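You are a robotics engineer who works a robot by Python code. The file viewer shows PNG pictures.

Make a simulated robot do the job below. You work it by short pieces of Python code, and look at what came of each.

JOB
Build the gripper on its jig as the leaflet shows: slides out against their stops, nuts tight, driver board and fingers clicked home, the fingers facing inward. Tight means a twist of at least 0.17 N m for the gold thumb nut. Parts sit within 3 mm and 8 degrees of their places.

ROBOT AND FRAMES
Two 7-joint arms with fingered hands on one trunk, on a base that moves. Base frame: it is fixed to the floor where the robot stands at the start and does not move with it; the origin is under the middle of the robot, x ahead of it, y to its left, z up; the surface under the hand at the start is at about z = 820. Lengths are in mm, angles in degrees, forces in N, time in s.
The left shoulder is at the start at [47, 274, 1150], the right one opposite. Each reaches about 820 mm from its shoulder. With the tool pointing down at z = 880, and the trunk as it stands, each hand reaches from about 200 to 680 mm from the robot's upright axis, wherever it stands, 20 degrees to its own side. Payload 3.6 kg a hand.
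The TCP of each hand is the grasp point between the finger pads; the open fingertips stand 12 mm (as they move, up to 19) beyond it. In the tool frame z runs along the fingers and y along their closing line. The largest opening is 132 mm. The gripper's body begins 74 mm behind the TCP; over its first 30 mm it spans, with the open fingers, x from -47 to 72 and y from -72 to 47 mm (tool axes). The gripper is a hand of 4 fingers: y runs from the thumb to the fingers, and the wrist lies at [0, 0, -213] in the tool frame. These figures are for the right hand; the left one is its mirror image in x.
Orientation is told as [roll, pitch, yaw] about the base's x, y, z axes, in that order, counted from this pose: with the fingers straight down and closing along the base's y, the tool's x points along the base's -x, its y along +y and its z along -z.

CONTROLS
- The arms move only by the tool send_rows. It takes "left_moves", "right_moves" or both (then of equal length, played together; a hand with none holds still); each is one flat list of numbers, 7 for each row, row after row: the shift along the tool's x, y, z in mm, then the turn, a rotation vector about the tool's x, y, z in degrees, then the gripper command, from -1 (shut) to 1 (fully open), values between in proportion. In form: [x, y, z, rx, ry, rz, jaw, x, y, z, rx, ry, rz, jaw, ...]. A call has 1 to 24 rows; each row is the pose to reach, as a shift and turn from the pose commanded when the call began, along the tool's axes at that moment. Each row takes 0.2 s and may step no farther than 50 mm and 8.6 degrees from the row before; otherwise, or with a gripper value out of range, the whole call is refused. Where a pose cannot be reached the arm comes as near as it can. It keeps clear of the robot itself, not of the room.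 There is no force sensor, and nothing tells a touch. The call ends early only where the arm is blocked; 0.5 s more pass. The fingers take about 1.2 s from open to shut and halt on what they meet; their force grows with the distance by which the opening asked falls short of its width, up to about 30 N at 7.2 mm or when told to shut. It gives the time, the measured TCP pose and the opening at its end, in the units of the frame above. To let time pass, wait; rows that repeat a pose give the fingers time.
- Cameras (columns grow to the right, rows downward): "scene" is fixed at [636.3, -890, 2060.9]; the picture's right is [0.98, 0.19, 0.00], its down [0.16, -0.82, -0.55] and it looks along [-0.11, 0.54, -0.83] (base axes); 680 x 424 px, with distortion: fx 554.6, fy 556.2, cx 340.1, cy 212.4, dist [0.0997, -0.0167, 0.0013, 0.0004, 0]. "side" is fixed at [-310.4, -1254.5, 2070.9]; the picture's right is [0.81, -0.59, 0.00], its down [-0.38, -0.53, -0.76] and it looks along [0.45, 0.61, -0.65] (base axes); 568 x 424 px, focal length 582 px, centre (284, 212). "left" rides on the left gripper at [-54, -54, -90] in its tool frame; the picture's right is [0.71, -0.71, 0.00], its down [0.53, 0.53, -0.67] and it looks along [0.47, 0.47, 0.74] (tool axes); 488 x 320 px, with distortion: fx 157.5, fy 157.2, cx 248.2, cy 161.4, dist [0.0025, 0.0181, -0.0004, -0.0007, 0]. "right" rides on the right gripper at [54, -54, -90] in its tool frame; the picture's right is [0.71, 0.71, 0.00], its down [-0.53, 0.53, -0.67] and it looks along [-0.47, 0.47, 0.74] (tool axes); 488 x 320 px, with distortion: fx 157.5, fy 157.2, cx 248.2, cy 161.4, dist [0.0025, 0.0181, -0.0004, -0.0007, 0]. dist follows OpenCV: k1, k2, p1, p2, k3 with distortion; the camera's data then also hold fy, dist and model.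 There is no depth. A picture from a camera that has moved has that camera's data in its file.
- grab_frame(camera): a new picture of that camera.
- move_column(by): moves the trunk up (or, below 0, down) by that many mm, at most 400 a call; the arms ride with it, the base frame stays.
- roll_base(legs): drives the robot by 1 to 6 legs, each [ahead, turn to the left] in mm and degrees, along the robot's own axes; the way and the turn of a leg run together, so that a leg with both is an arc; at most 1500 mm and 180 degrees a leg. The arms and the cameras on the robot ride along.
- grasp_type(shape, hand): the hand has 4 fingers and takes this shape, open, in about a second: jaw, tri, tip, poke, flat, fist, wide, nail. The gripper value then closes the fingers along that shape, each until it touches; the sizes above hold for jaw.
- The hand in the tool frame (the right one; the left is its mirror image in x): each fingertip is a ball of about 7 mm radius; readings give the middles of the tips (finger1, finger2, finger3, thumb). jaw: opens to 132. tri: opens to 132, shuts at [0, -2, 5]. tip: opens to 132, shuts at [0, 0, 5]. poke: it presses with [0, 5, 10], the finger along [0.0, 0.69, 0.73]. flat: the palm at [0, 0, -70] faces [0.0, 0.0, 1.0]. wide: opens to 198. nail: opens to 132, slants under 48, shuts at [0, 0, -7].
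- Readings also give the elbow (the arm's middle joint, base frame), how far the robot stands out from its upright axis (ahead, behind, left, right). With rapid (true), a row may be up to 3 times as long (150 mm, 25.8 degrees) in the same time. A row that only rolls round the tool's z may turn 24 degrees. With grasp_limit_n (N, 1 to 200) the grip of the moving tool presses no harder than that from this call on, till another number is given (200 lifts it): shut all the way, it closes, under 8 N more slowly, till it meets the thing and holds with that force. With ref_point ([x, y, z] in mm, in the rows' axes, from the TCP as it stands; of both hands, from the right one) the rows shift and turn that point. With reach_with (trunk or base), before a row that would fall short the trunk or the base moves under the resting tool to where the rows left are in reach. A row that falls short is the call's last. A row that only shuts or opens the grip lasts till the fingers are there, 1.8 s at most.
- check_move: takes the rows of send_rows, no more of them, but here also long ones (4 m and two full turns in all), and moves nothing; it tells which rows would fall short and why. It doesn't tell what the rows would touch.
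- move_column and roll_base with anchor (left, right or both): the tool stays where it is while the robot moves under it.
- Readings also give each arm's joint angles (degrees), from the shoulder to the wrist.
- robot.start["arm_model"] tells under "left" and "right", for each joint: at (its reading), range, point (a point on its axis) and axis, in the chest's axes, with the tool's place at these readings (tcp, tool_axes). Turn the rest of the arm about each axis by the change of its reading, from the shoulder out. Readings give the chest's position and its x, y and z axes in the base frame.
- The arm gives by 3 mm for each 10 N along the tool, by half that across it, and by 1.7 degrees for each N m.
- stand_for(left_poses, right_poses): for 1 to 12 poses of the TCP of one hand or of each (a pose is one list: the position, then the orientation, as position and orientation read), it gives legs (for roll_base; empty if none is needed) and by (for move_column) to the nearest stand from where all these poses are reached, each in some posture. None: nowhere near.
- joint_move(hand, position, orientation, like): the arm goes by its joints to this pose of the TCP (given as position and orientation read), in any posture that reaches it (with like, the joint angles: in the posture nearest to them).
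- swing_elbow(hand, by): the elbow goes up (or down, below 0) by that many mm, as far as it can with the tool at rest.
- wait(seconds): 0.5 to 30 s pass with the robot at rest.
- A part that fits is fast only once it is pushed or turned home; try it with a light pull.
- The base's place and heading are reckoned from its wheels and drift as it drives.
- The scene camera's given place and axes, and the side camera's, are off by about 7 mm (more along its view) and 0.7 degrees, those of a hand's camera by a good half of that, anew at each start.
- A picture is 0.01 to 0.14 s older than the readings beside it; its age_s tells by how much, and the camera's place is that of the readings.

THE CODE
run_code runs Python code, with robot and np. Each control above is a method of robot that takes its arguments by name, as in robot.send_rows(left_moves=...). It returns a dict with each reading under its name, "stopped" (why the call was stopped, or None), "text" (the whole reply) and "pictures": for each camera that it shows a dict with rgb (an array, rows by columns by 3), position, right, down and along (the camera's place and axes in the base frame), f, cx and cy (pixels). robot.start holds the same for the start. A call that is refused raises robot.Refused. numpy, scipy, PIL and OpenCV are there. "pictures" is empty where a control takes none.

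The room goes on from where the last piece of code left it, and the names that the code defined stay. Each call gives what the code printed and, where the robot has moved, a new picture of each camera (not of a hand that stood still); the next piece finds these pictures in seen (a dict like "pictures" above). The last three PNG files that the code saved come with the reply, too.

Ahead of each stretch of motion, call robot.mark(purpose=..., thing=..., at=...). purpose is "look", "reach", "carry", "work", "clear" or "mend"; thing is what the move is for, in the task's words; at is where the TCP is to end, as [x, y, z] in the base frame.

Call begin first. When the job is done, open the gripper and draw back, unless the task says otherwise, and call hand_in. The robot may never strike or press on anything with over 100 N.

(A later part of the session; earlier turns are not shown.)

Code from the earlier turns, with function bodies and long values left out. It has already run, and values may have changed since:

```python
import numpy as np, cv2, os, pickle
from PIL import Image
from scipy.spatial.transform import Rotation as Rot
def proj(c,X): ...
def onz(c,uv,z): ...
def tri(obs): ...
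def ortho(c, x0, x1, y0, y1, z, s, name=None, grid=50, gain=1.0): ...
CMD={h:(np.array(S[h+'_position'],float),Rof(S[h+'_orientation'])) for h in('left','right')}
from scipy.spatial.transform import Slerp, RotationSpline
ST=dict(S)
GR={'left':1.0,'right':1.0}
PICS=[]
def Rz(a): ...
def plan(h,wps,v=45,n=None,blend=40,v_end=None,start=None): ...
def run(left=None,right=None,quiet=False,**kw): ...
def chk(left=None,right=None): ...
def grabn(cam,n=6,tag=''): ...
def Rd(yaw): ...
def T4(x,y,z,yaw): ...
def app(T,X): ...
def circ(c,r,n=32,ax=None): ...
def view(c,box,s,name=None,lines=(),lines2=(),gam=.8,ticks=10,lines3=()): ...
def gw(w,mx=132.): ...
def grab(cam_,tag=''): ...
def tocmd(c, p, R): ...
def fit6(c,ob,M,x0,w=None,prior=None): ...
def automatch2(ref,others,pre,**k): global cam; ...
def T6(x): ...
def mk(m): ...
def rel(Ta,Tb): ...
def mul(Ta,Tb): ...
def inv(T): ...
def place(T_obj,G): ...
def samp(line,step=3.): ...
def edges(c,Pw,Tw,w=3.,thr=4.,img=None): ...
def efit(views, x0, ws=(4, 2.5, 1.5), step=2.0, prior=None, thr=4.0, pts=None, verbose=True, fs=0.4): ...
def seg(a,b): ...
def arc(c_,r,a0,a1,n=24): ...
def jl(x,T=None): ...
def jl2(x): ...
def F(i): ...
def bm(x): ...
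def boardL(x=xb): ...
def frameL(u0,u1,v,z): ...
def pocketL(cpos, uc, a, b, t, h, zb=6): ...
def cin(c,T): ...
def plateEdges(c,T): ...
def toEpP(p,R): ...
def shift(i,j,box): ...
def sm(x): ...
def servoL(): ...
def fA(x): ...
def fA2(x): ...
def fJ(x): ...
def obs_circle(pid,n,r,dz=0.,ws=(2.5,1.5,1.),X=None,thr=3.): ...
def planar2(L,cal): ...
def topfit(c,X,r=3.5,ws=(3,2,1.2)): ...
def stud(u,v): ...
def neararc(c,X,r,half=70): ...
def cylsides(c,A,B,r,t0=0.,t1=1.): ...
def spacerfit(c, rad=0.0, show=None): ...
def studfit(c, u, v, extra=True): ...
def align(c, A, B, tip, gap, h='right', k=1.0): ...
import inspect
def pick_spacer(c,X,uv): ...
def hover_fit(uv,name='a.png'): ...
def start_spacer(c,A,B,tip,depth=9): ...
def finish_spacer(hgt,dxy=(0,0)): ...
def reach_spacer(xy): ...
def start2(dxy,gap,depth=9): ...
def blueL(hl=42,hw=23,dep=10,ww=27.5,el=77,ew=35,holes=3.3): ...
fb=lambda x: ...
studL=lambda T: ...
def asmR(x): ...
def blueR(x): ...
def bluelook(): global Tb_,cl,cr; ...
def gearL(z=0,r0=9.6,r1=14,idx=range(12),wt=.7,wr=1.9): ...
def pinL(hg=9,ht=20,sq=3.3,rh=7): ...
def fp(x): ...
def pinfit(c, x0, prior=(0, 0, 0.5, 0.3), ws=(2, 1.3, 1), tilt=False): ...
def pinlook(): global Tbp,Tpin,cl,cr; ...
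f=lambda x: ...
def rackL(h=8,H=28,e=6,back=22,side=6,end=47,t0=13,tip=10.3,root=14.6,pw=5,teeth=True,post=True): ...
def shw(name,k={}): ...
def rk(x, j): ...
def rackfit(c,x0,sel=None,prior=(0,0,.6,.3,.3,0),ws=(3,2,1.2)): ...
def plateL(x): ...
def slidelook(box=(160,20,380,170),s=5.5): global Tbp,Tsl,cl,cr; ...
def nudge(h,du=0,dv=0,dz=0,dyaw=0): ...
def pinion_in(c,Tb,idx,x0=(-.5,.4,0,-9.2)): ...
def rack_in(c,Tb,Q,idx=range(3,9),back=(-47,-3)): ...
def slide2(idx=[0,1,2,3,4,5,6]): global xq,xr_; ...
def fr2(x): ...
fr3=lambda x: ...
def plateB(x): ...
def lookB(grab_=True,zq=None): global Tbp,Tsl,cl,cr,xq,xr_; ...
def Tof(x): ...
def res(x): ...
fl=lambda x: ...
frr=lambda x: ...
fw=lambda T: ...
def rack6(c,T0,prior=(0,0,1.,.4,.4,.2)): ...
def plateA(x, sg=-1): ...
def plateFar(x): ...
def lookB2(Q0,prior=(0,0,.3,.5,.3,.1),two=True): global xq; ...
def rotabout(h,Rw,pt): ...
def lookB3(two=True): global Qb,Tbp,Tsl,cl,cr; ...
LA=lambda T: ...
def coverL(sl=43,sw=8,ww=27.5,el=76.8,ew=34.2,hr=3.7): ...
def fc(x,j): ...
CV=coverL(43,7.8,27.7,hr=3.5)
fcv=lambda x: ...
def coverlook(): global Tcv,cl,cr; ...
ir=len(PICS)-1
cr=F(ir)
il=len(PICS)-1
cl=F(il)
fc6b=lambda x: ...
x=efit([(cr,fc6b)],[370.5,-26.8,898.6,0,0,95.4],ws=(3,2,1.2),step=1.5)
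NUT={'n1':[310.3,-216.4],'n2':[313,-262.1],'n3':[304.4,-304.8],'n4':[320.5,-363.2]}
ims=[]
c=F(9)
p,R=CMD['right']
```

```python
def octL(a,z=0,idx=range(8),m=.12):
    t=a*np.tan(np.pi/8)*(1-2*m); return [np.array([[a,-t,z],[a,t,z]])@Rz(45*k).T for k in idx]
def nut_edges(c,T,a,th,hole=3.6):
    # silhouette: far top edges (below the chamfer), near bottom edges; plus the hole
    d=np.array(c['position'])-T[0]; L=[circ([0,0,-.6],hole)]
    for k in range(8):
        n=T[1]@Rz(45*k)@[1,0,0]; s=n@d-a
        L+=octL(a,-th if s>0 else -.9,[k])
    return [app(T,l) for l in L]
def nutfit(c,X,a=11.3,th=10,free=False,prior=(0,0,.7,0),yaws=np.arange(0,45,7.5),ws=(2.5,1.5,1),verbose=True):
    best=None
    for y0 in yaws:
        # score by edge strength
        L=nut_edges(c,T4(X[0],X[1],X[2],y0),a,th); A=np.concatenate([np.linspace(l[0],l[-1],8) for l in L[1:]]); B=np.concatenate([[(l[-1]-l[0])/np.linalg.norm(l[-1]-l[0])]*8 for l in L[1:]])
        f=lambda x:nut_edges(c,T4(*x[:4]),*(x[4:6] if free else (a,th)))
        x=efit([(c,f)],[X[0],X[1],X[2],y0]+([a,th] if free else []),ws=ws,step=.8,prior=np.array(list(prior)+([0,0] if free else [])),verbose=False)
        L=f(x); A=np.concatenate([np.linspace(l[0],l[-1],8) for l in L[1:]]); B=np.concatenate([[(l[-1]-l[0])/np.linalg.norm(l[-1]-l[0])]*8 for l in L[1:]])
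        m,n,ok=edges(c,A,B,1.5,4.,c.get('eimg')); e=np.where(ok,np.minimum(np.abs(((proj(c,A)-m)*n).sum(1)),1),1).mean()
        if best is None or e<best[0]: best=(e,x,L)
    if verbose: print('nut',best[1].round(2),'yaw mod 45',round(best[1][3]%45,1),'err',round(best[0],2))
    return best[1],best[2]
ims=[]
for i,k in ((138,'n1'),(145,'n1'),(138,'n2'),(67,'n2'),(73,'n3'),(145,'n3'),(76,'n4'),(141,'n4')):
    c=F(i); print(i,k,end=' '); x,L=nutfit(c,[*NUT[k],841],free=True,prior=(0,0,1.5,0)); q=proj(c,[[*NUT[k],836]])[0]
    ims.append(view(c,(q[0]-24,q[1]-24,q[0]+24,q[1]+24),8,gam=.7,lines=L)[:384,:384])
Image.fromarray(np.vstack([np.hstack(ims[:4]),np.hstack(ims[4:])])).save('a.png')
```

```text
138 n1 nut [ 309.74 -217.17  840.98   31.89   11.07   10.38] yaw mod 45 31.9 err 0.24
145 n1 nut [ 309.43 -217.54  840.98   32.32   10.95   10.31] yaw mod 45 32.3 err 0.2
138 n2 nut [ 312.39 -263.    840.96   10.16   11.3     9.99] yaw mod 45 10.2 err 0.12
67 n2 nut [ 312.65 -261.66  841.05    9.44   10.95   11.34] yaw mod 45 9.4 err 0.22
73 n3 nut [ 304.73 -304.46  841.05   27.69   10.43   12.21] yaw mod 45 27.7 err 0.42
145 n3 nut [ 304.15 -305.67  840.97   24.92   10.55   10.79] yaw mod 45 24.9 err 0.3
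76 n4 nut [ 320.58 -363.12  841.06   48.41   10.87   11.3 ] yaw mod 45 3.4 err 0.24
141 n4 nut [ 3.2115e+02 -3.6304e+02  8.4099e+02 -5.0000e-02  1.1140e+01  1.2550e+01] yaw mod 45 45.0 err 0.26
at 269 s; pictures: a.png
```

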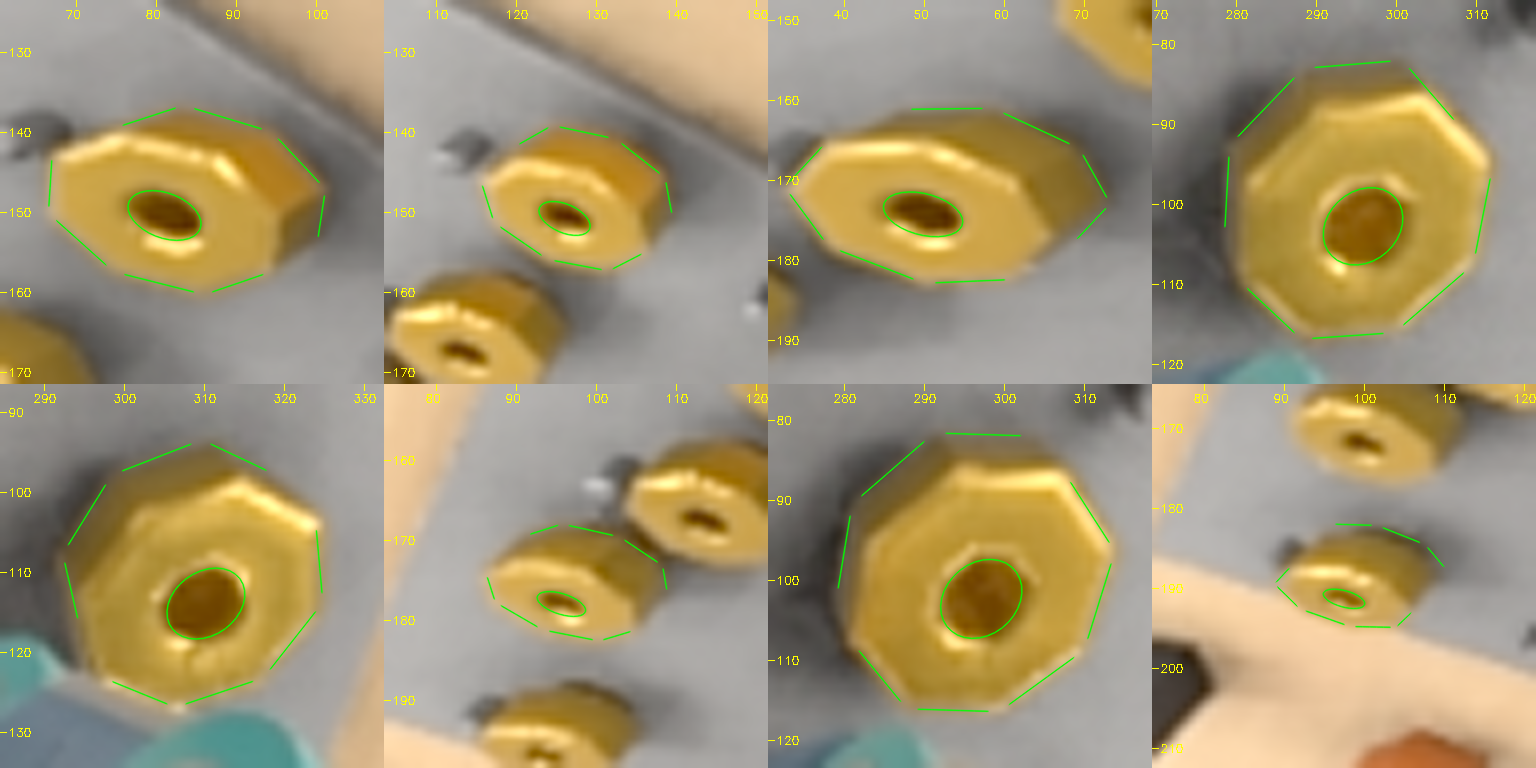

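```python
ims=[ortho(F(i),270,380,-400,-190,832,4,grid=20,gain=1.3) for i in (67,73,76,145)]
Image.fromarray(np.vstack([np.hstack(ims[:2]),np.hstack(ims[2:])])).save('a.png')
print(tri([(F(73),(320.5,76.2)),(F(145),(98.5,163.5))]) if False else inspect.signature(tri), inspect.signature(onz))
```

```text
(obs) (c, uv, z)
at 269 s; pictures: a.png
```

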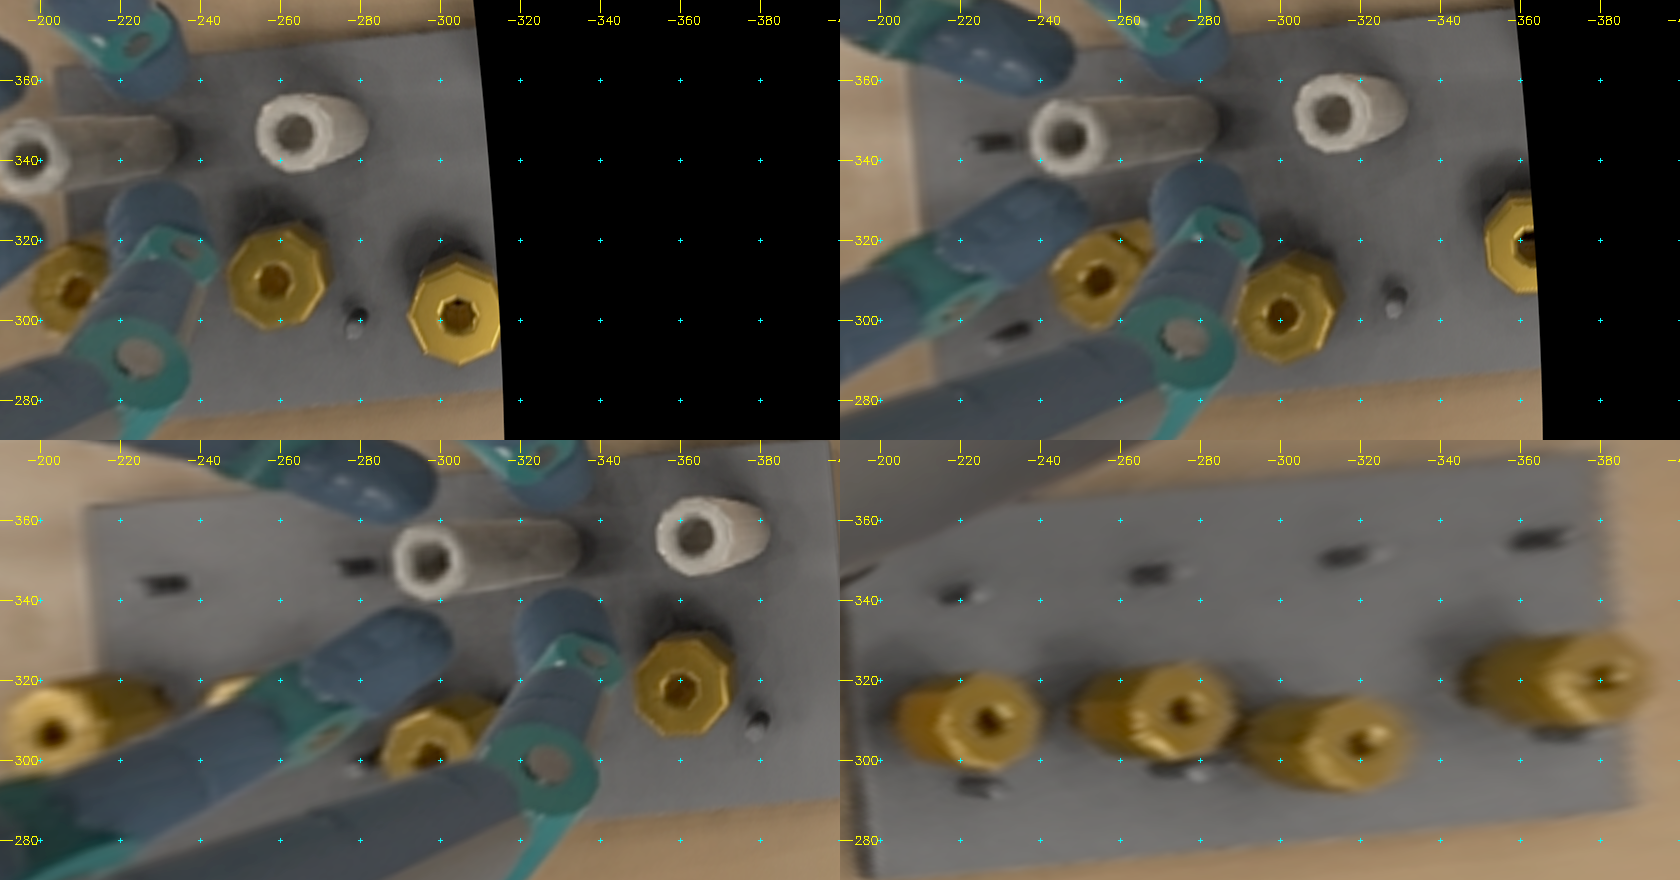

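```python
NUT={'n1':[309.8,-217.0,167.],'n2':[312.6,-262.,99.7],'n3':[304.6,-304.7,116.5],'n4':[320.6,-363.1,92.5]}
gN=gw(34); n=NUT['n1']; Rn=Rd(n[2]); p,R=CMD['right']
robot.mark(purpose='reach',thing='gold thumb nut',at=[n[0],n[1],841.5])
r_=plan('right',[([p[0],p[1],938],Rd(53),gw(98)),([345,-170,925],Rd(115),gw(50)),([n[0],n[1],885],Rd(163),gN),([n[0],n[1],857],Rn,gN)],v=47,blend=20,v_end=6)
print(len(r_)); t=chk(right=r_)
if 'every row' in t: r=run(right=r_)
cr=grabn('right',6,'nut hover'); ir=len(PICS)-1; cr=F(ir); print(ir,cr['tool'][0])
xn,L=nutfit(cr,[n[0],n[1],841],a=11,th=10.5,yaws=[n[2]])
view(cr,(205,100,295,190),9,'a.png',lines=L,gam=.7); print([ (k,ST[k]) for k in ST if 'allow' in k])
```

```text
17
every row is in reach
right t 272.3 pos [ 307.7 -215.6  856. ] ori [0.3, -0.1, 167.2] w 33.7 | meas-cmd [-2.1  1.4 -1. ] [-0.3  0.2  0.2] q [58.0, 67.9, -97.5, 136.8, 52.3, -66.7, -156.4]
160 [ 308.07596106 -215.99920425  856.34727662]
nut [ 308.12 -216.65  839.76  168.7 ] yaw mod 45 33.7 err 0.38
[("left joints allow a turn about the tool's z of", [300.0, -50.0]), ("right joints allow a turn about the tool's z of", [360.0, -50.0])]
at 272 s; pictures: scene, right, side, a.png
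```

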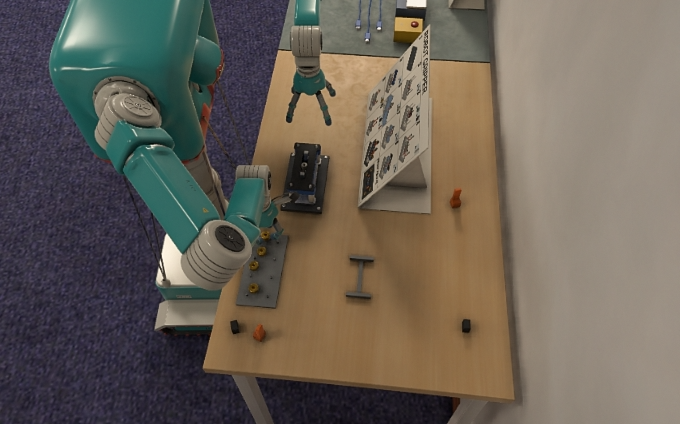

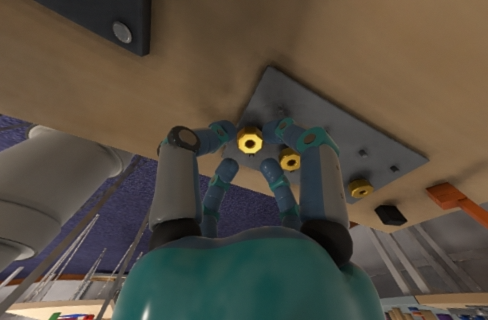

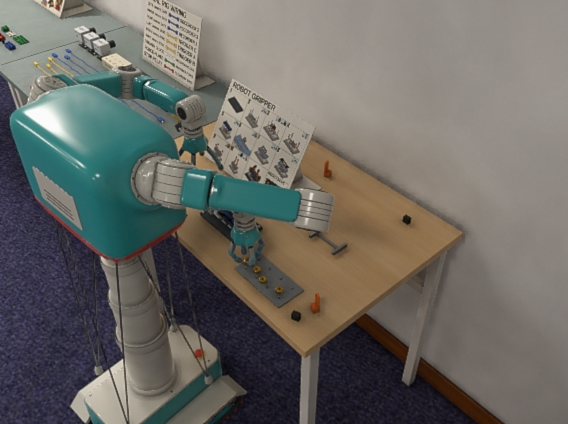

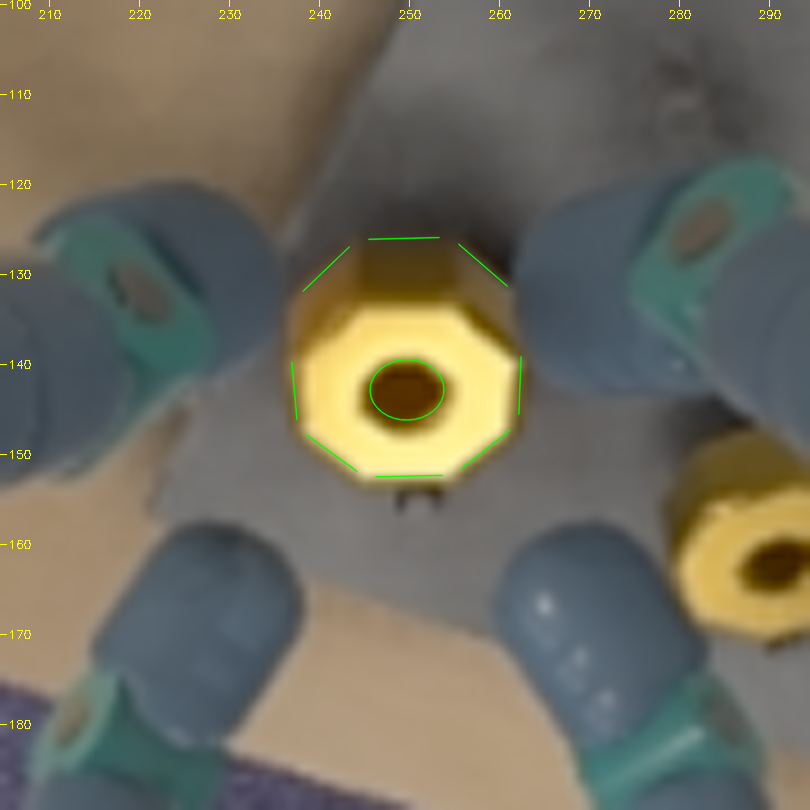

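```python
TCV=T4(370.3,-26.6,899.6,95.4)   # cover top
def studW(u,v,T=None): return app(T or TCV,[u,v,7.4])
def pick_nut(c,X,uv,yaw_end,hgt=0.4,via=None):
    p0,R=CMD['right']; p,_=tocmd(c,[X[0],X[1],X[2]+hgt],R)
    run(right=[(p0+(p-p0)*[1,1,.55],R,gw(33)),(p+[0,0,1.5],R,gw(31)),(p,R,gw(30)),(p,R,-1),(p,R,-1),(p,R,-1)],grasp_limit_n=12); print(ST['right_fingertips'])
    tip=studW(*uv); e=np.array([tip[0],tip[1],929.]); Re=Rd(yaw_end)
    robot.mark(purpose='carry',thing='gold thumb nut',at=[float(tip[0]),float(tip[1]),920.])
    up=plan('right',[(p+[0,0,18],R,-1)],v=10)
    mid=Slerp([0,1],Rot.from_matrix(np.array([R,Re])))
    pl=up+plan('right',[([max(p[0],335)+5,p[1]+25,905],mid(.25).as_matrix(),-1),([min(e[0],385),-150,944],mid(.8).as_matrix(),-1),([e[0],e[1],944],Re,-1),(e,Re,-1)],v=42,blend=22,v_end=4,start=up[-1])
    t=chk(right=pl)
    if 'every row' in t: run(right=pl)
def cover_edges(c,T,uv):
    # cover outline and bare stud tips that the closed fingers do not hide
    L=[app(T,l) for l in CV[4:]]; tp,tR=c['tool']; out=[]
    for l in L:
        n=max(int(np.linalg.norm(l[-1]-l[0])/6),1); P_=np.linspace(l[0],l[-1],n+1)
        for a,b in zip(P_[:-1],P_[1:]):
            q=proj(c,[(a+b)/2])[0]
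            if np.isfinite(q).all() and 4<q[0]<484 and 4<q[1]<316 and not HM[int(q[1]),int(q[0])]: out.append(rel(T,(np.eye(3)[0]*0,np.eye(3)))[0]*0+np.array([a,b]))
    return out
HM=np.zeros((320,488),np.uint8)
cv2.fillPoly(HM,[np.array([(248,122),(215,122),(180,133),(165,150),(143,235),(108,290),(105,320),(390,320),(385,280),(355,230),(335,170),(318,135),(283,120)])],1)
pick_nut(cr,[309.0,-216.2,841.0],(-66,-25),167.)
cr=grabn('right',8,'nut over stud'); ir=len(PICS)-1; cr=F(ir); print(ir,cr['tool'][0])
xn,L=nutfit(cr,cr['tool'][0]-[0,0,.4],a=11,th=10.5,yaws=[168.])
view(cr,(110,20,390,230),4.5,'a.png',lines=L,lines2=cover_edges(cr,TCV,0)+[circ(studW(a,b),2.3) for a in(-66,66) for b in(-25,25)],gam=.6)
```

```text
right t 273.8 pos [ 310.  -217.4  841.7] ori [0.3, -0.2, 167.1] w 28.0 | meas-cmd [-0.7 -0.2 -0.4] [-0.2  0.3  0.1] q [56.5, 66.7, -98.2, 134.6, 50.4, -65.5, -156.6]
[[15.3, 0.1, 1.3], [0.4, 15.1, 2.4], [-15.1, 0.3, 3.2], [-0.4, -15.5, 3.5]]
every row is in reach
right t 276.5 pos [398.9 -89.4 927.9] ori [0.1, 0.1, 167.0] w 28.0 | meas-cmd [-2.5  0.6 -1.1] [-0.1 -0.1 -0. ] q [75.0, 49.7, -87.6, 119.0, 76.9, -74.1, -160.0]
161 [398.12876935 -89.66706195 928.19914029]
nut [397.45 -89.13 927.88 168.8 ] yaw mod 45 33.8 err 0.5
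at 277 s; pictures: scene, right, side, a.png
```

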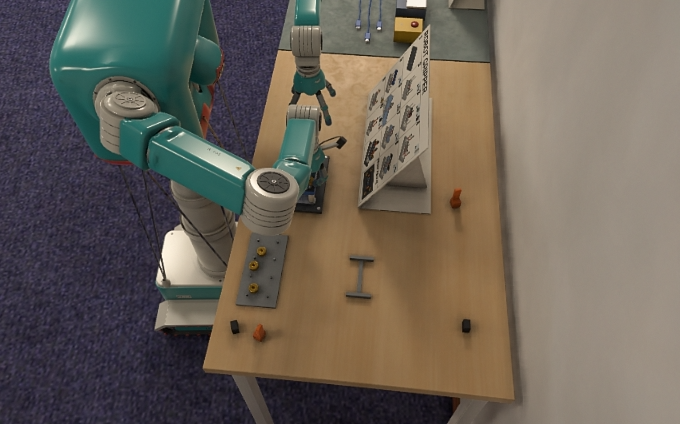

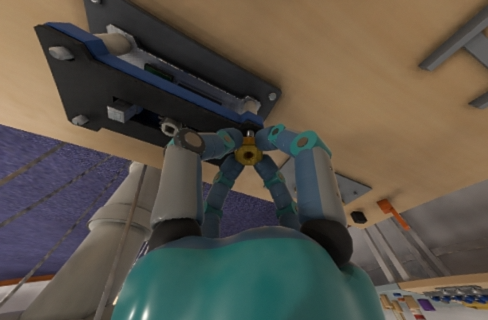

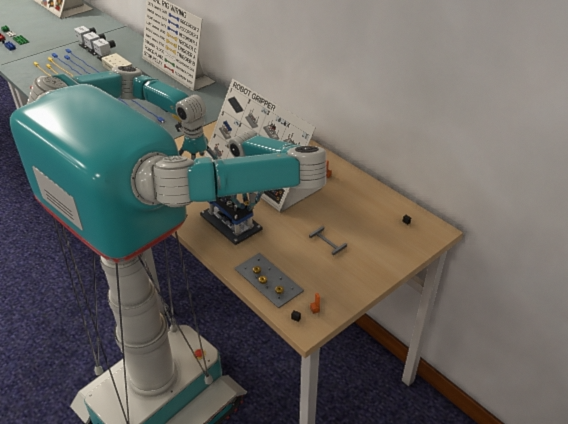

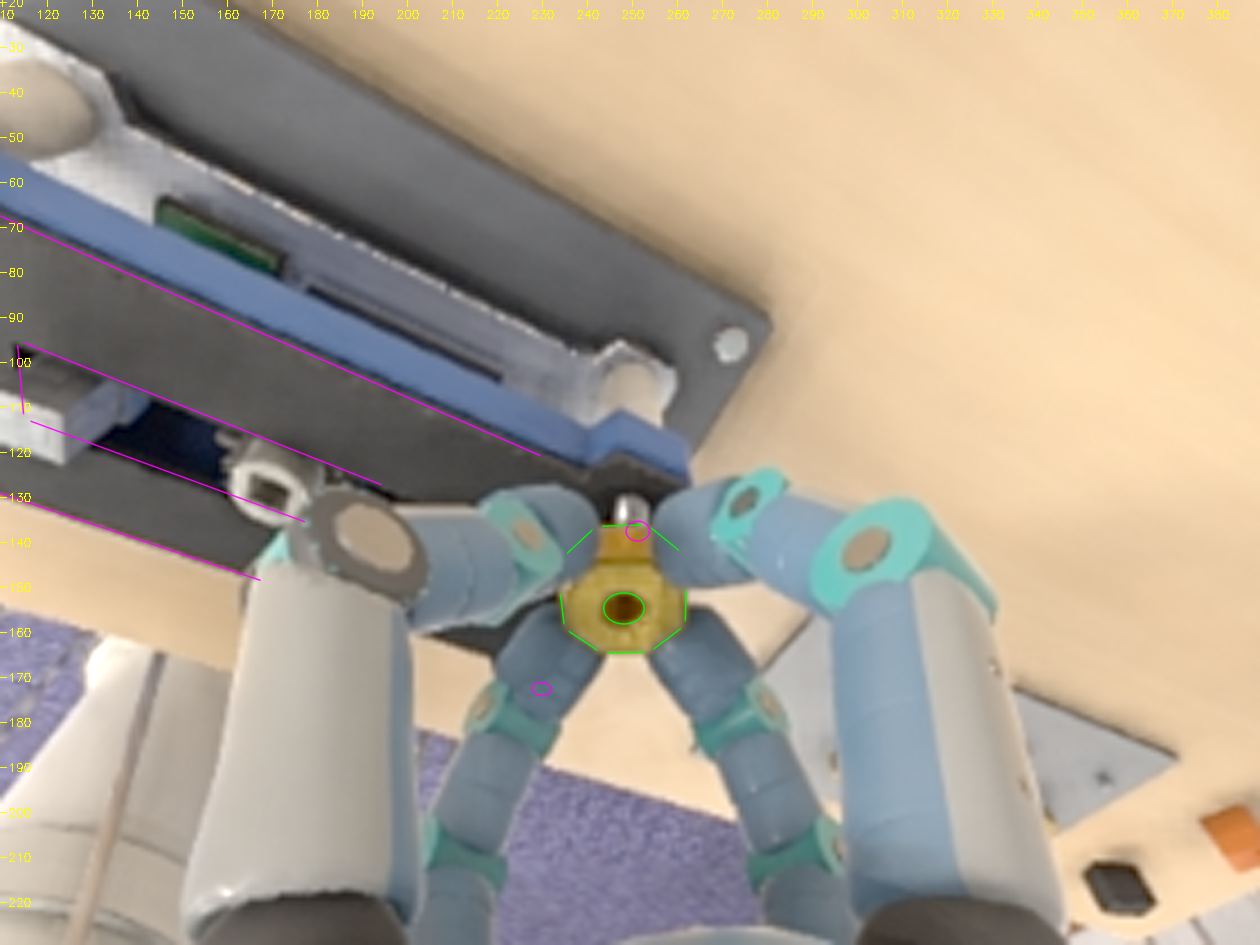

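```python
SIDES=[([-50,s*27.55],[50,s*27.55],[0,s]) for s in(-1,1)]+[([s*76.8,-29],[s*76.8,29],[s,0]) for s in(-1,1)]+[([a*58,b*34.2],[a*72,b*34.2],[0,b]) for a in(-1,1) for b in(-1,1)]
def hit_box(o,X,lo,hi):
    d=X-o; t0=(np.array(lo)-o)/d; t1=(np.array(hi)-o)/d; a=np.minimum(t0,t1).max(); b=np.maximum(t0,t1).min(); return a<b and a<.97
def asm_model(c,T,mask,bare=(),nuts=(),extra_boxes=()):
    # lines in the frame of the cover's top; only those in sight
    o=T[1].T@(np.array(c['position'])-T[0]); L=[]
    for a,b,n in SIDES:
        if (o[:2]-np.array(a))@np.array(n)>3: L+=[seg(a+[-5.],b+[-5.]),seg(a+[-19.6],b+[-19.6])]
        else: L+=[seg(a+[-.5],b+[-.5])]
    nt=len(L)
    L+=[seg([-92,s*54.15,-67.6],[92,s*54.15,-67.6]) for s in(-1,1) if s*o[1]<54.15]+[seg([s*93.9,-52,-67.6],[s*93.9,52,-67.6]) for s in(-1,1) if s*o[0]<93.9]
    L+=[seg([-92,s*54.15,-78.6],[92,s*54.15,-78.6]) for s in(-1,1) if s*o[1]>70]+[seg([s*93.9,-52,-78.6],[s*93.9,52,-78.6]) for s in(-1,1) if s*o[0]>110]
    L+=[circ([a,b,-65.6],4.3) for a in(-86,86) for b in(-46,46)]
    out=[]
    for j,l in enumerate(L):
        l=np.asarray(l,float)
        if len(l)==2: n=max(int(np.linalg.norm(l[1]-l[0])/6),1); P_=np.linspace(l[0],l[1],n+1); parts=[P_[k:k+2] for k in range(n)]
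        else: parts=[l]
        for s_ in parts:
            m=s_.mean(0); q=proj(c,[app(T,m)])[0]
            if not(np.isfinite(q).all() and 5<q[0]<483 and 5<q[1]<315) or mask[int(q[1]),int(q[0])]: continue
            bx=[([u-12,v-12,0],[u+12,v+12,15]) for u,v in nuts]+list(extra_boxes)
            if j>=nt: bx+=[([-79,-36,-66],[79,36,1])]
            if any(hit_box(o,m,*b) for b in bx): continue
            out.append(s_)
    return out
def asmfit(c,mask=None,nuts=(),x0=None,ws=(3,2,1.2),extra_boxes=(),zp=1.):
    mask=HM if mask is None else mask; x0=np.array(x0 if x0 is not None else [*TCV[0],95.4])
    M=asm_model(c,T4(*x0),mask,nuts=nuts,extra_boxes=extra_boxes); f=lambda x:[app(T4(*x),l) for l in M]
    x=efit([(c,f)],x0,ws=ws,step=1.5,prior=np.array([0,0,zp,1.])); return T4(*x),f(x)
Ta,La=asmfit(cr); tip=studW(-66,-25,Ta); print(tip.round(2),'nut',xn[:3].round(2))
sL=cylsides(cr,tip-[0,0,7.4],tip,3.1,0,1)+[circ(tip-[0,0,7.4],3.1)]
view(cr,(20,0,340,200),4,'a.png',lines=La,lines2=sL,gam=.6); view(cr,(228,115,272,170),14,'b.png',lines=L,lines2=sL,gam=.6)
```

```text
efit [370.14, -26.47, 899.79, 95.54] n 334 / 383 med 0.27 rms 0.51 sd [0.05, 0.09, 0.11, 0.04]
[401.39 -89.74 907.19] nut [397.45 -89.13 927.88]
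at 277 s; pictures: a.png, b.png
```

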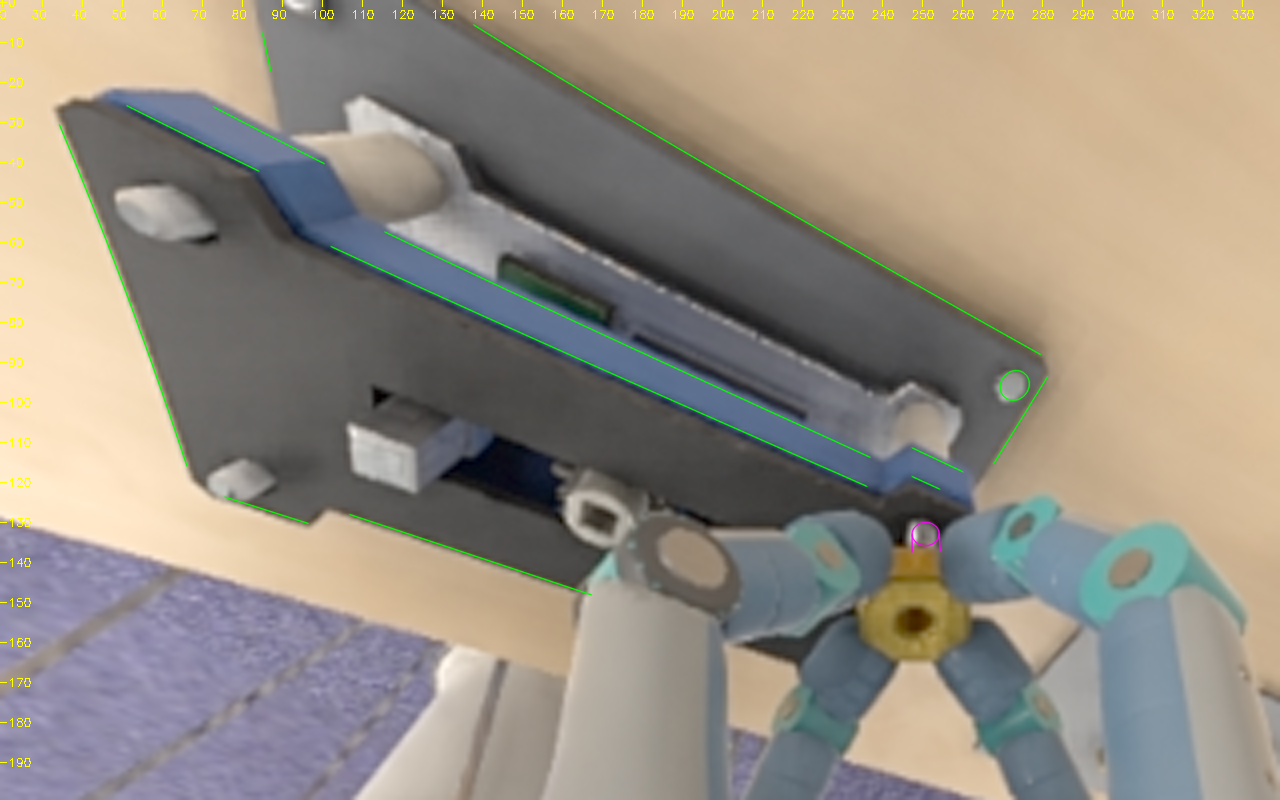

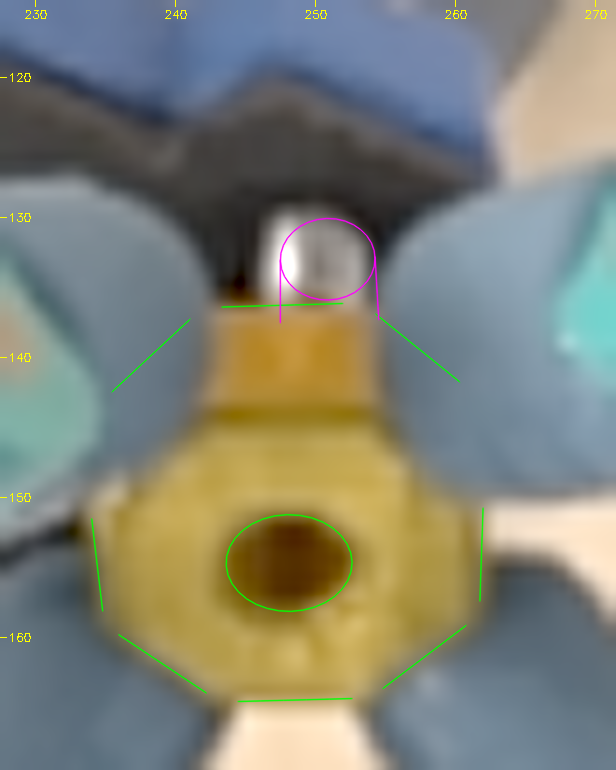

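```python
def studlocal(c,tip,top=.55):
    f=lambda x:(lambda X:cylsides(c,X-[0,0,7.4],X,3.3,0.05,top)+[neararc(c,X-[0,0,7.4],3.3,70)])(np.array([x[0],x[1],tip[2]]))
    x=efit([(c,f)],tip[:2],ws=(1.8,1.2,1),step=.4,prior=np.array([.6,.6]),verbose=False); return np.array([x[0],x[1],tip[2]]),f(x)
def nutlook(uv,nuts=(),top=.55):
    global cr,xn,tip,Ta
    cr=grabn('right',8,'nut over stud'); ir=len(PICS)-1; cr=F(ir); yaw=np.degrees(np.arctan2(-cr['tool'][1][1,0],-cr['tool'][1][0,0]))
    xn,L=nutfit(cr,cr['tool'][0]-[0,0,.4],a=11,th=10.5,yaws=[yaw+1])
    Ta,La=asmfit(cr,nuts=nuts); t0_=studW(*uv,Ta); tip,sL=studlocal(cr,t0_,top)
    print(ir,'tool',cr['tool'][0].round(2),'stud model',t0_.round(2),'local',tip.round(2),'| stud-nut',(tip-xn[:3]).round(2))
    a=view(cr,(228,115,272,170),12,lines=L,lines2=sL,gam=.6); b=view(cr,(90,0,410,220),3,lines=La,gam=.6)
    Image.fromarray(np.hstack([a,b])).save('a.png')
p,R=CMD['right']; p=p+[3.1,0.4,-4.3]
run(right=[(p+[0,0,2.2],R,-1),(p,R,-1)]); nutlook((-66,-25),top=.3)
```

```text
right t 277.2 pos [403.2 -89.9 924.3] ori [0.0, 0.1, 167.0] w 28.0 | meas-cmd [-1.3 -0.3 -0.4] [-0.  -0.1 -0. ] q [74.7, 49.5, -87.8, 117.7, 76.7, -73.6, -161.1]
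nut [402.74 -89.02 924.18 170.53] yaw mod 45 35.5 err 0.45
efit [370.15, -26.35, 900.34, 95.54] n 330 / 373 med 0.3 rms 0.52 sd [0.06, 0.08, 0.1, 0.04]
162 tool [403.19 -89.6  924.22] stud model [401.4  -89.63 907.74] local [401.17 -87.9  907.74] | stud-nut [ -1.57   1.12 -16.44]
at 277 s; pictures: scene, right, side, a.png
```

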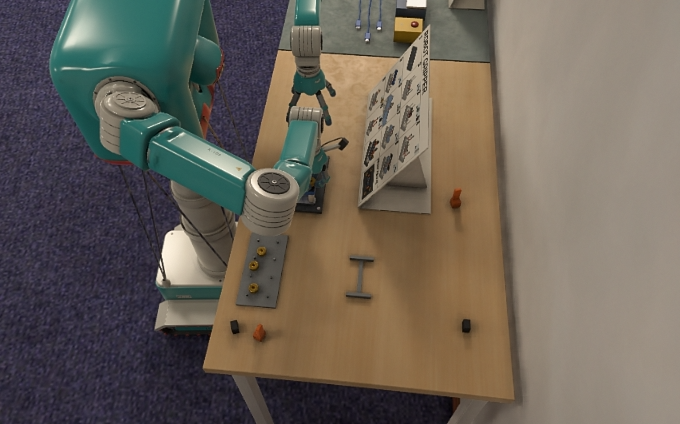

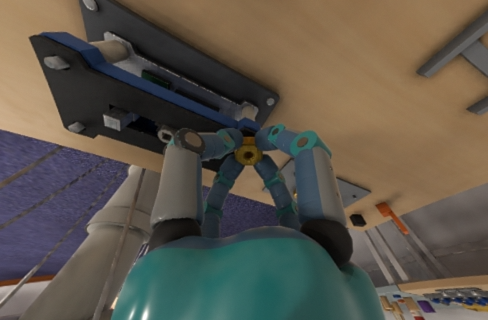

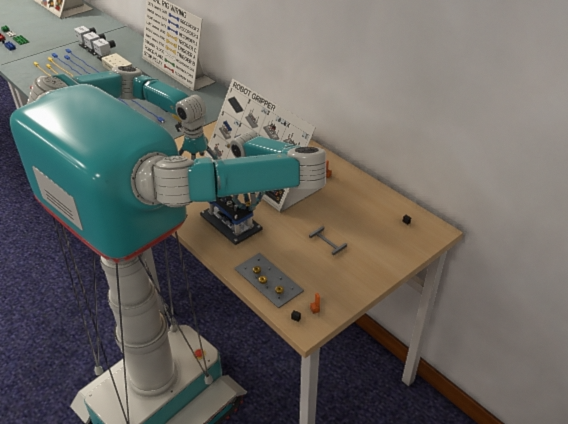

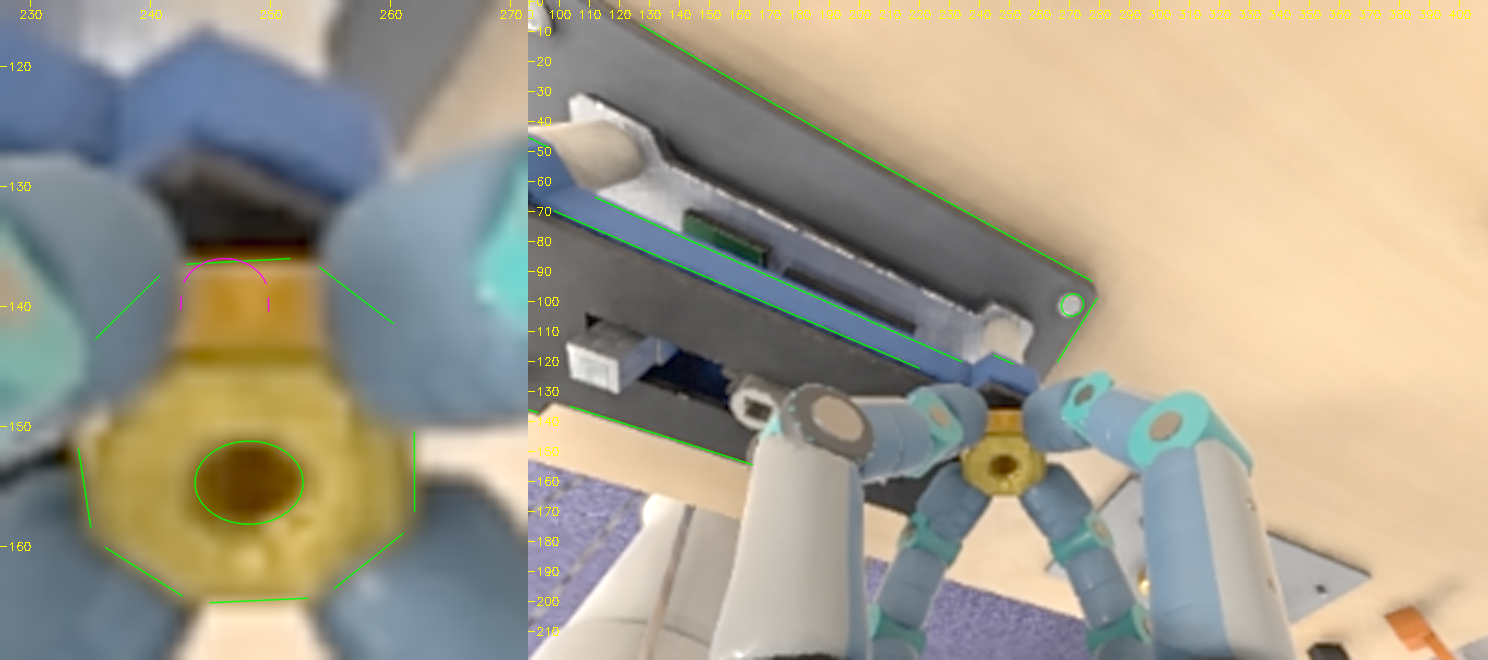

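```python
def nutstate(tag,nuts=(),show_=True):
    global cr,xn,Ta
    cr=grabn('right',8,tag); ir=len(PICS)-1; cr=F(ir); yaw=np.degrees(np.arctan2(-cr['tool'][1][1,0],-cr['tool'][1][0,0]))
    xn,L=nutfit(cr,cr['tool'][0]-[0,0,.2],a=11,th=10.5,yaws=[yaw+1])
    Ta,La=asmfit(cr,nuts=nuts); q=proj(cr,[xn[:3]])[0]
    print(ir,'tool',cr['tool'][0].round(2),'yaw',round(yaw,1),'| in assembly frame: tool',app(inv(Ta),cr['tool'][0]).round(2),'nut',app(inv(Ta),xn[:3]).round(2),'px',q.round(2)); print(ST['right_fingertips'])
    if show_:
        a=view(cr,(222,122,276,177),12,lines=L,gam=.6); b=view(cr,(90,0,410,220),3,lines=La,gam=.6)
        Image.fromarray(np.hstack([a,b])).save('a.png')
p,R=CMD['right']; p=p+[-1.0,0.3,0]
run(right=[(p,R,-1),(p-[0,0,1.5],R,-1),(p-[0,0,3],R,-1),(p-[0,0,4.5],R,-1)]); nutstate('nut on stud')
```

```text
right t 278.5 pos [402.5 -90.5 921.5] ori [0.0, 0.1, 167.0] w 28.1 | meas-cmd [-1.  -1.2  1.3] [-0.  -0.1 -0. ] q [74.3, 49.3, -88.1, 117.7, 76.1, -73.4, -160.9]
nut [402.38 -89.25 920.77 169.83] yaw mod 45 34.8 err 0.39
efit [370.8, -26.41, 899.79, 95.56] n 330 / 373 med 0.31 rms 0.54 sd [0.06, 0.09, 0.1, 0.04]
163 tool [402.74 -89.88 920.6 ] yaw 167.0 | in assembly frame: tool [-66.27 -25.64  20.81] nut [-65.6  -25.35  20.98] px [248.27 155.35]
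[[15.3, 0.1, 1.3], [0.1, 14.0, 2.1], [-15.2, 0.7, 2.8], [-0.4, -15.5, 3.5]]
at 278 s; pictures: scene, right, side, a.png
```

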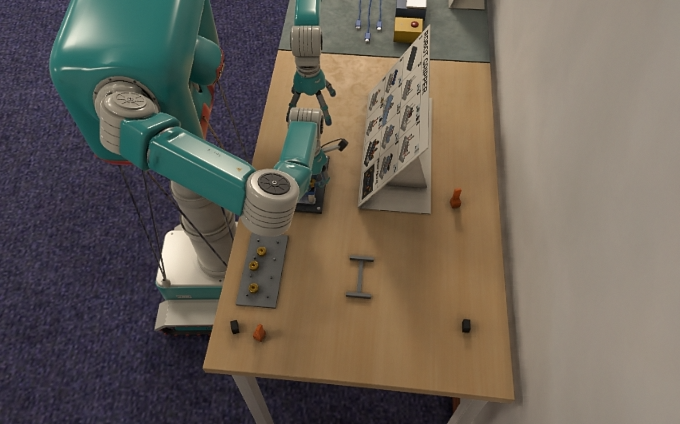

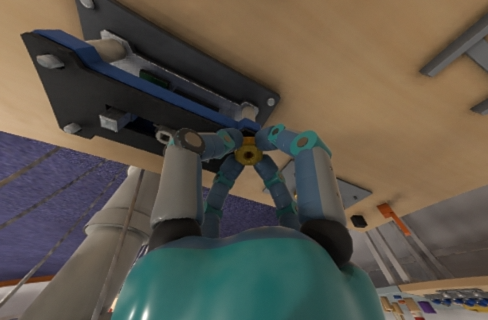

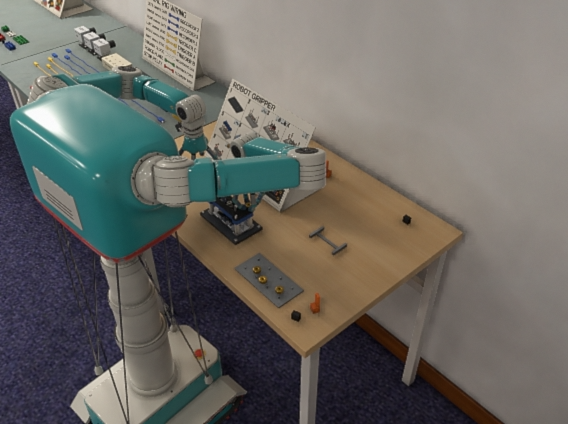

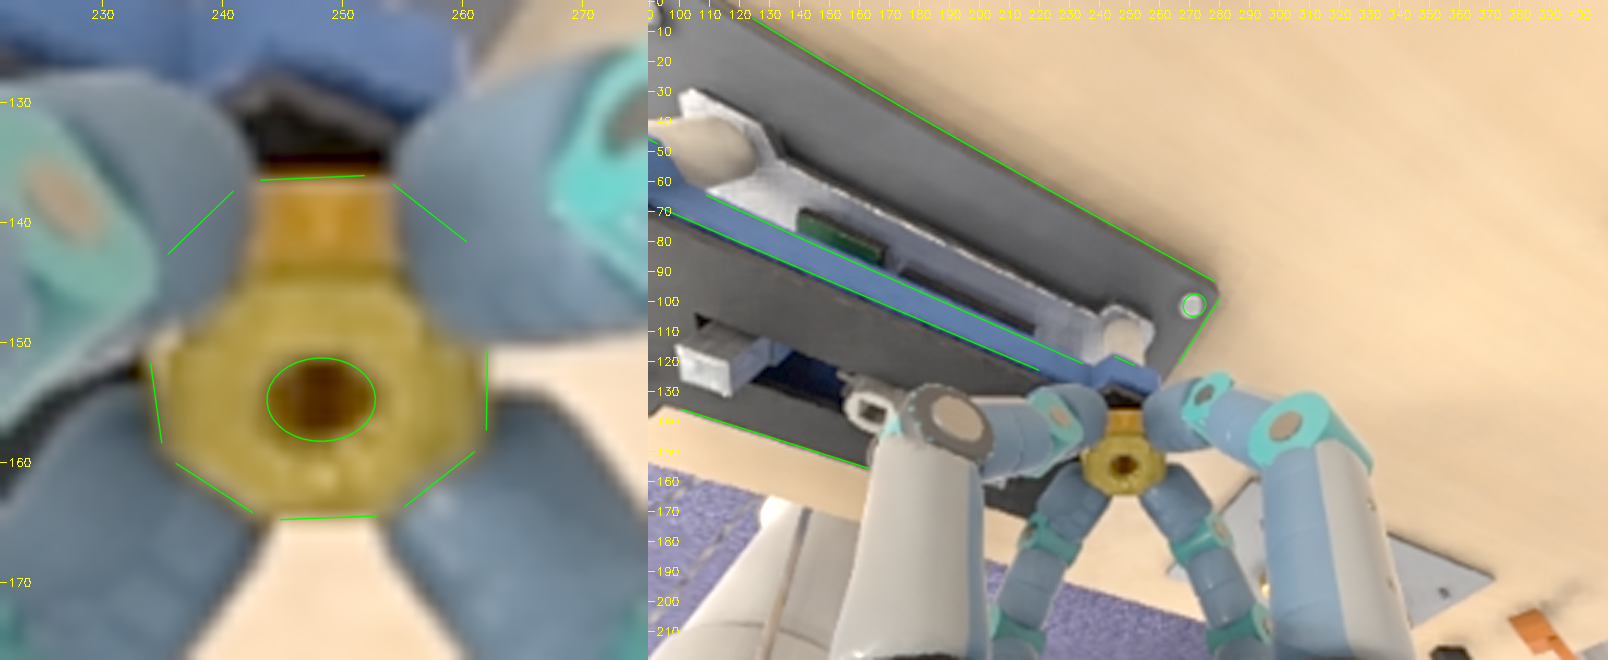

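```python
def spin(deg,dz=0.,g=None,off=(0,0,0),step=23.,h='right',dxy=(0,0),ease=True):
    p,R=CMD[h]; off=np.array(off,float); c_=p+R@off; g=GR[h] if g is None else g
    n=int(np.ceil(abs(deg)/step+(1 if ease and abs(deg)>60 else 0))); w=np.ones(n)
    if ease and abs(deg)>60: w[0]=w[-1]=.5
    s=np.cumsum(w)/w.sum(); out=[]
    for a in s:
        Rk=Rz(deg*a)@R; out.append((c_-Rk@off+np.array([dxy[0],dxy[1],dz])*a,Rk,g))
    return out
robot.mark(purpose='work',thing='gold thumb nut',at=[401.4,-89.,914.])
OFF=(0,-.6,0)
run(right=spin(-160,-1.0,off=OFF)); nutstate('nut half turn')
```

```text
right t 280.4 pos [403.2 -88.8 917.8] ori [-0.2, 0.1, 6.9] w 28.1 | meas-cmd [-0.4 -0.7 -1.4] [-0.2  0.1 -0.1] q [61.2, 46.7, -73.1, 116.8, 70.5, -85.5, -4.6]
nut [403.09 -89.2  918.3    6.  ] yaw mod 45 6.0 err 0.39
efit [370.16, -27.34, 900.71, 95.35] n 419 / 430 med 0.19 rms 0.33 sd [0.03, 0.05, 0.12, 0.03]
164 tool [402.64 -88.75 918.24] yaw 6.9 | in assembly frame: tool [-64.17 -26.6   17.53] nut [-64.67 -27.01  17.59] px [248.38 155.21]
[[15.3, 0.1, 1.3], [-0.5, 14.5, 2.1], [-15.2, 0.7, 2.8], [-0.4, -15.5, 3.5]]
at 280 s; pictures: scene, right, side, a.png
```

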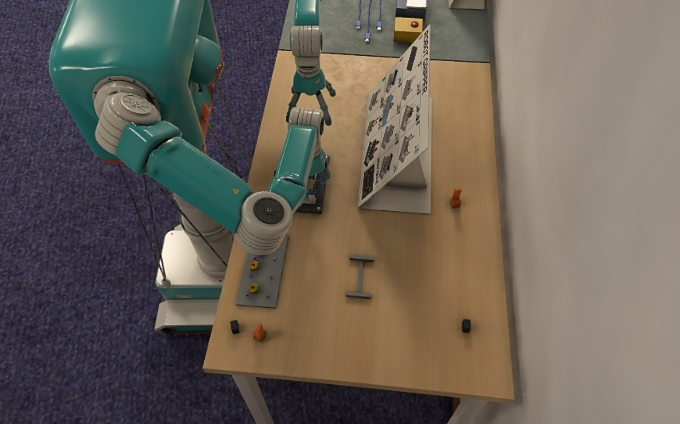

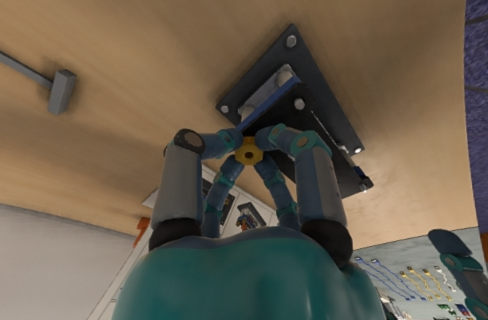

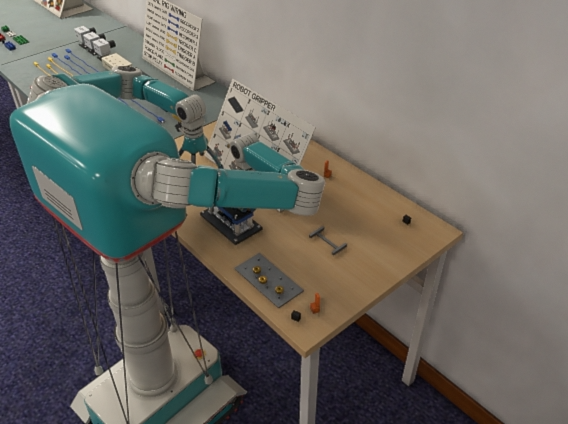

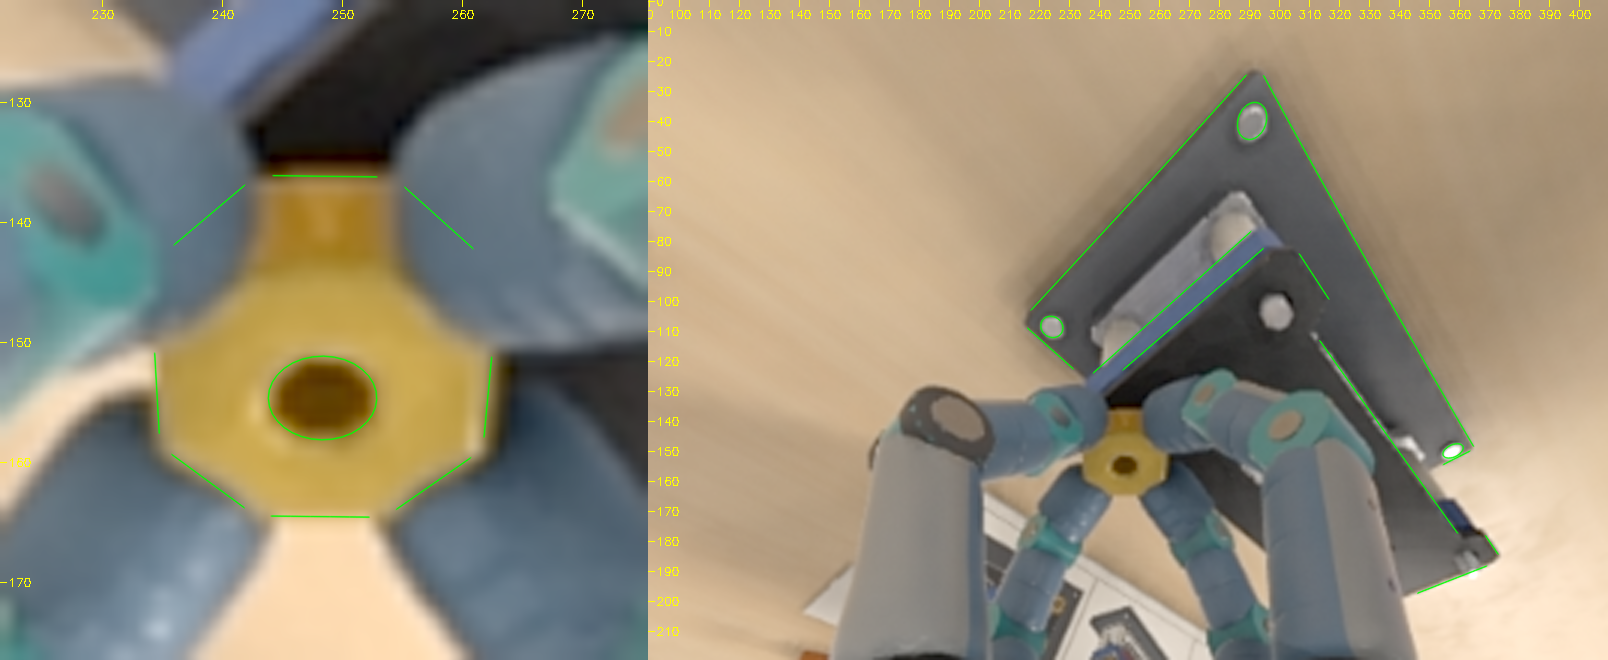

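```python
run(right=spin(-162,-2.0,off=OFF,dxy=(-0.6,0))); nutstate('nut turn 1')
cl=grabn('left',8,'nut'); cl=F(len(PICS)-1); view(cl,(215,165,295,245),9,'b.png',gam=.6)
```

```text
right t 282.6 pos [402.5 -90.5 917. ] ori [-0.2, -0.1, -154.9] w 28.2 | meas-cmd [-0.8 -1.3 -0.2] [0.1 0.2 0.1] q [43.8, 38.4, -52.1, 116.3, 60.0, -103.2, 148.7]
nut [ 402.1   -89.92  917.17 -154.9 ] yaw mod 45 25.1 err 0.4
efit [372.54, -24.59, 902.53, 95.66] n 158 / 170 med 0.09 rms 0.44 sd [0.06, 0.36, 0.12, 0.07]
165 tool [402.96 -90.18 916.9 ] yaw -155.0 | in assembly frame: tool [-68.26 -23.8   14.37] nut [-67.93 -22.97  14.65] px [248.05 155.52]
[[15.3, 0.1, 1.3], [-0.5, 14.5, 2.1], [-15.2, -0.1, 2.5], [-0.4, -15.5, 3.5]]
at 283 s; pictures: scene, right, side, a.png, b.png
```

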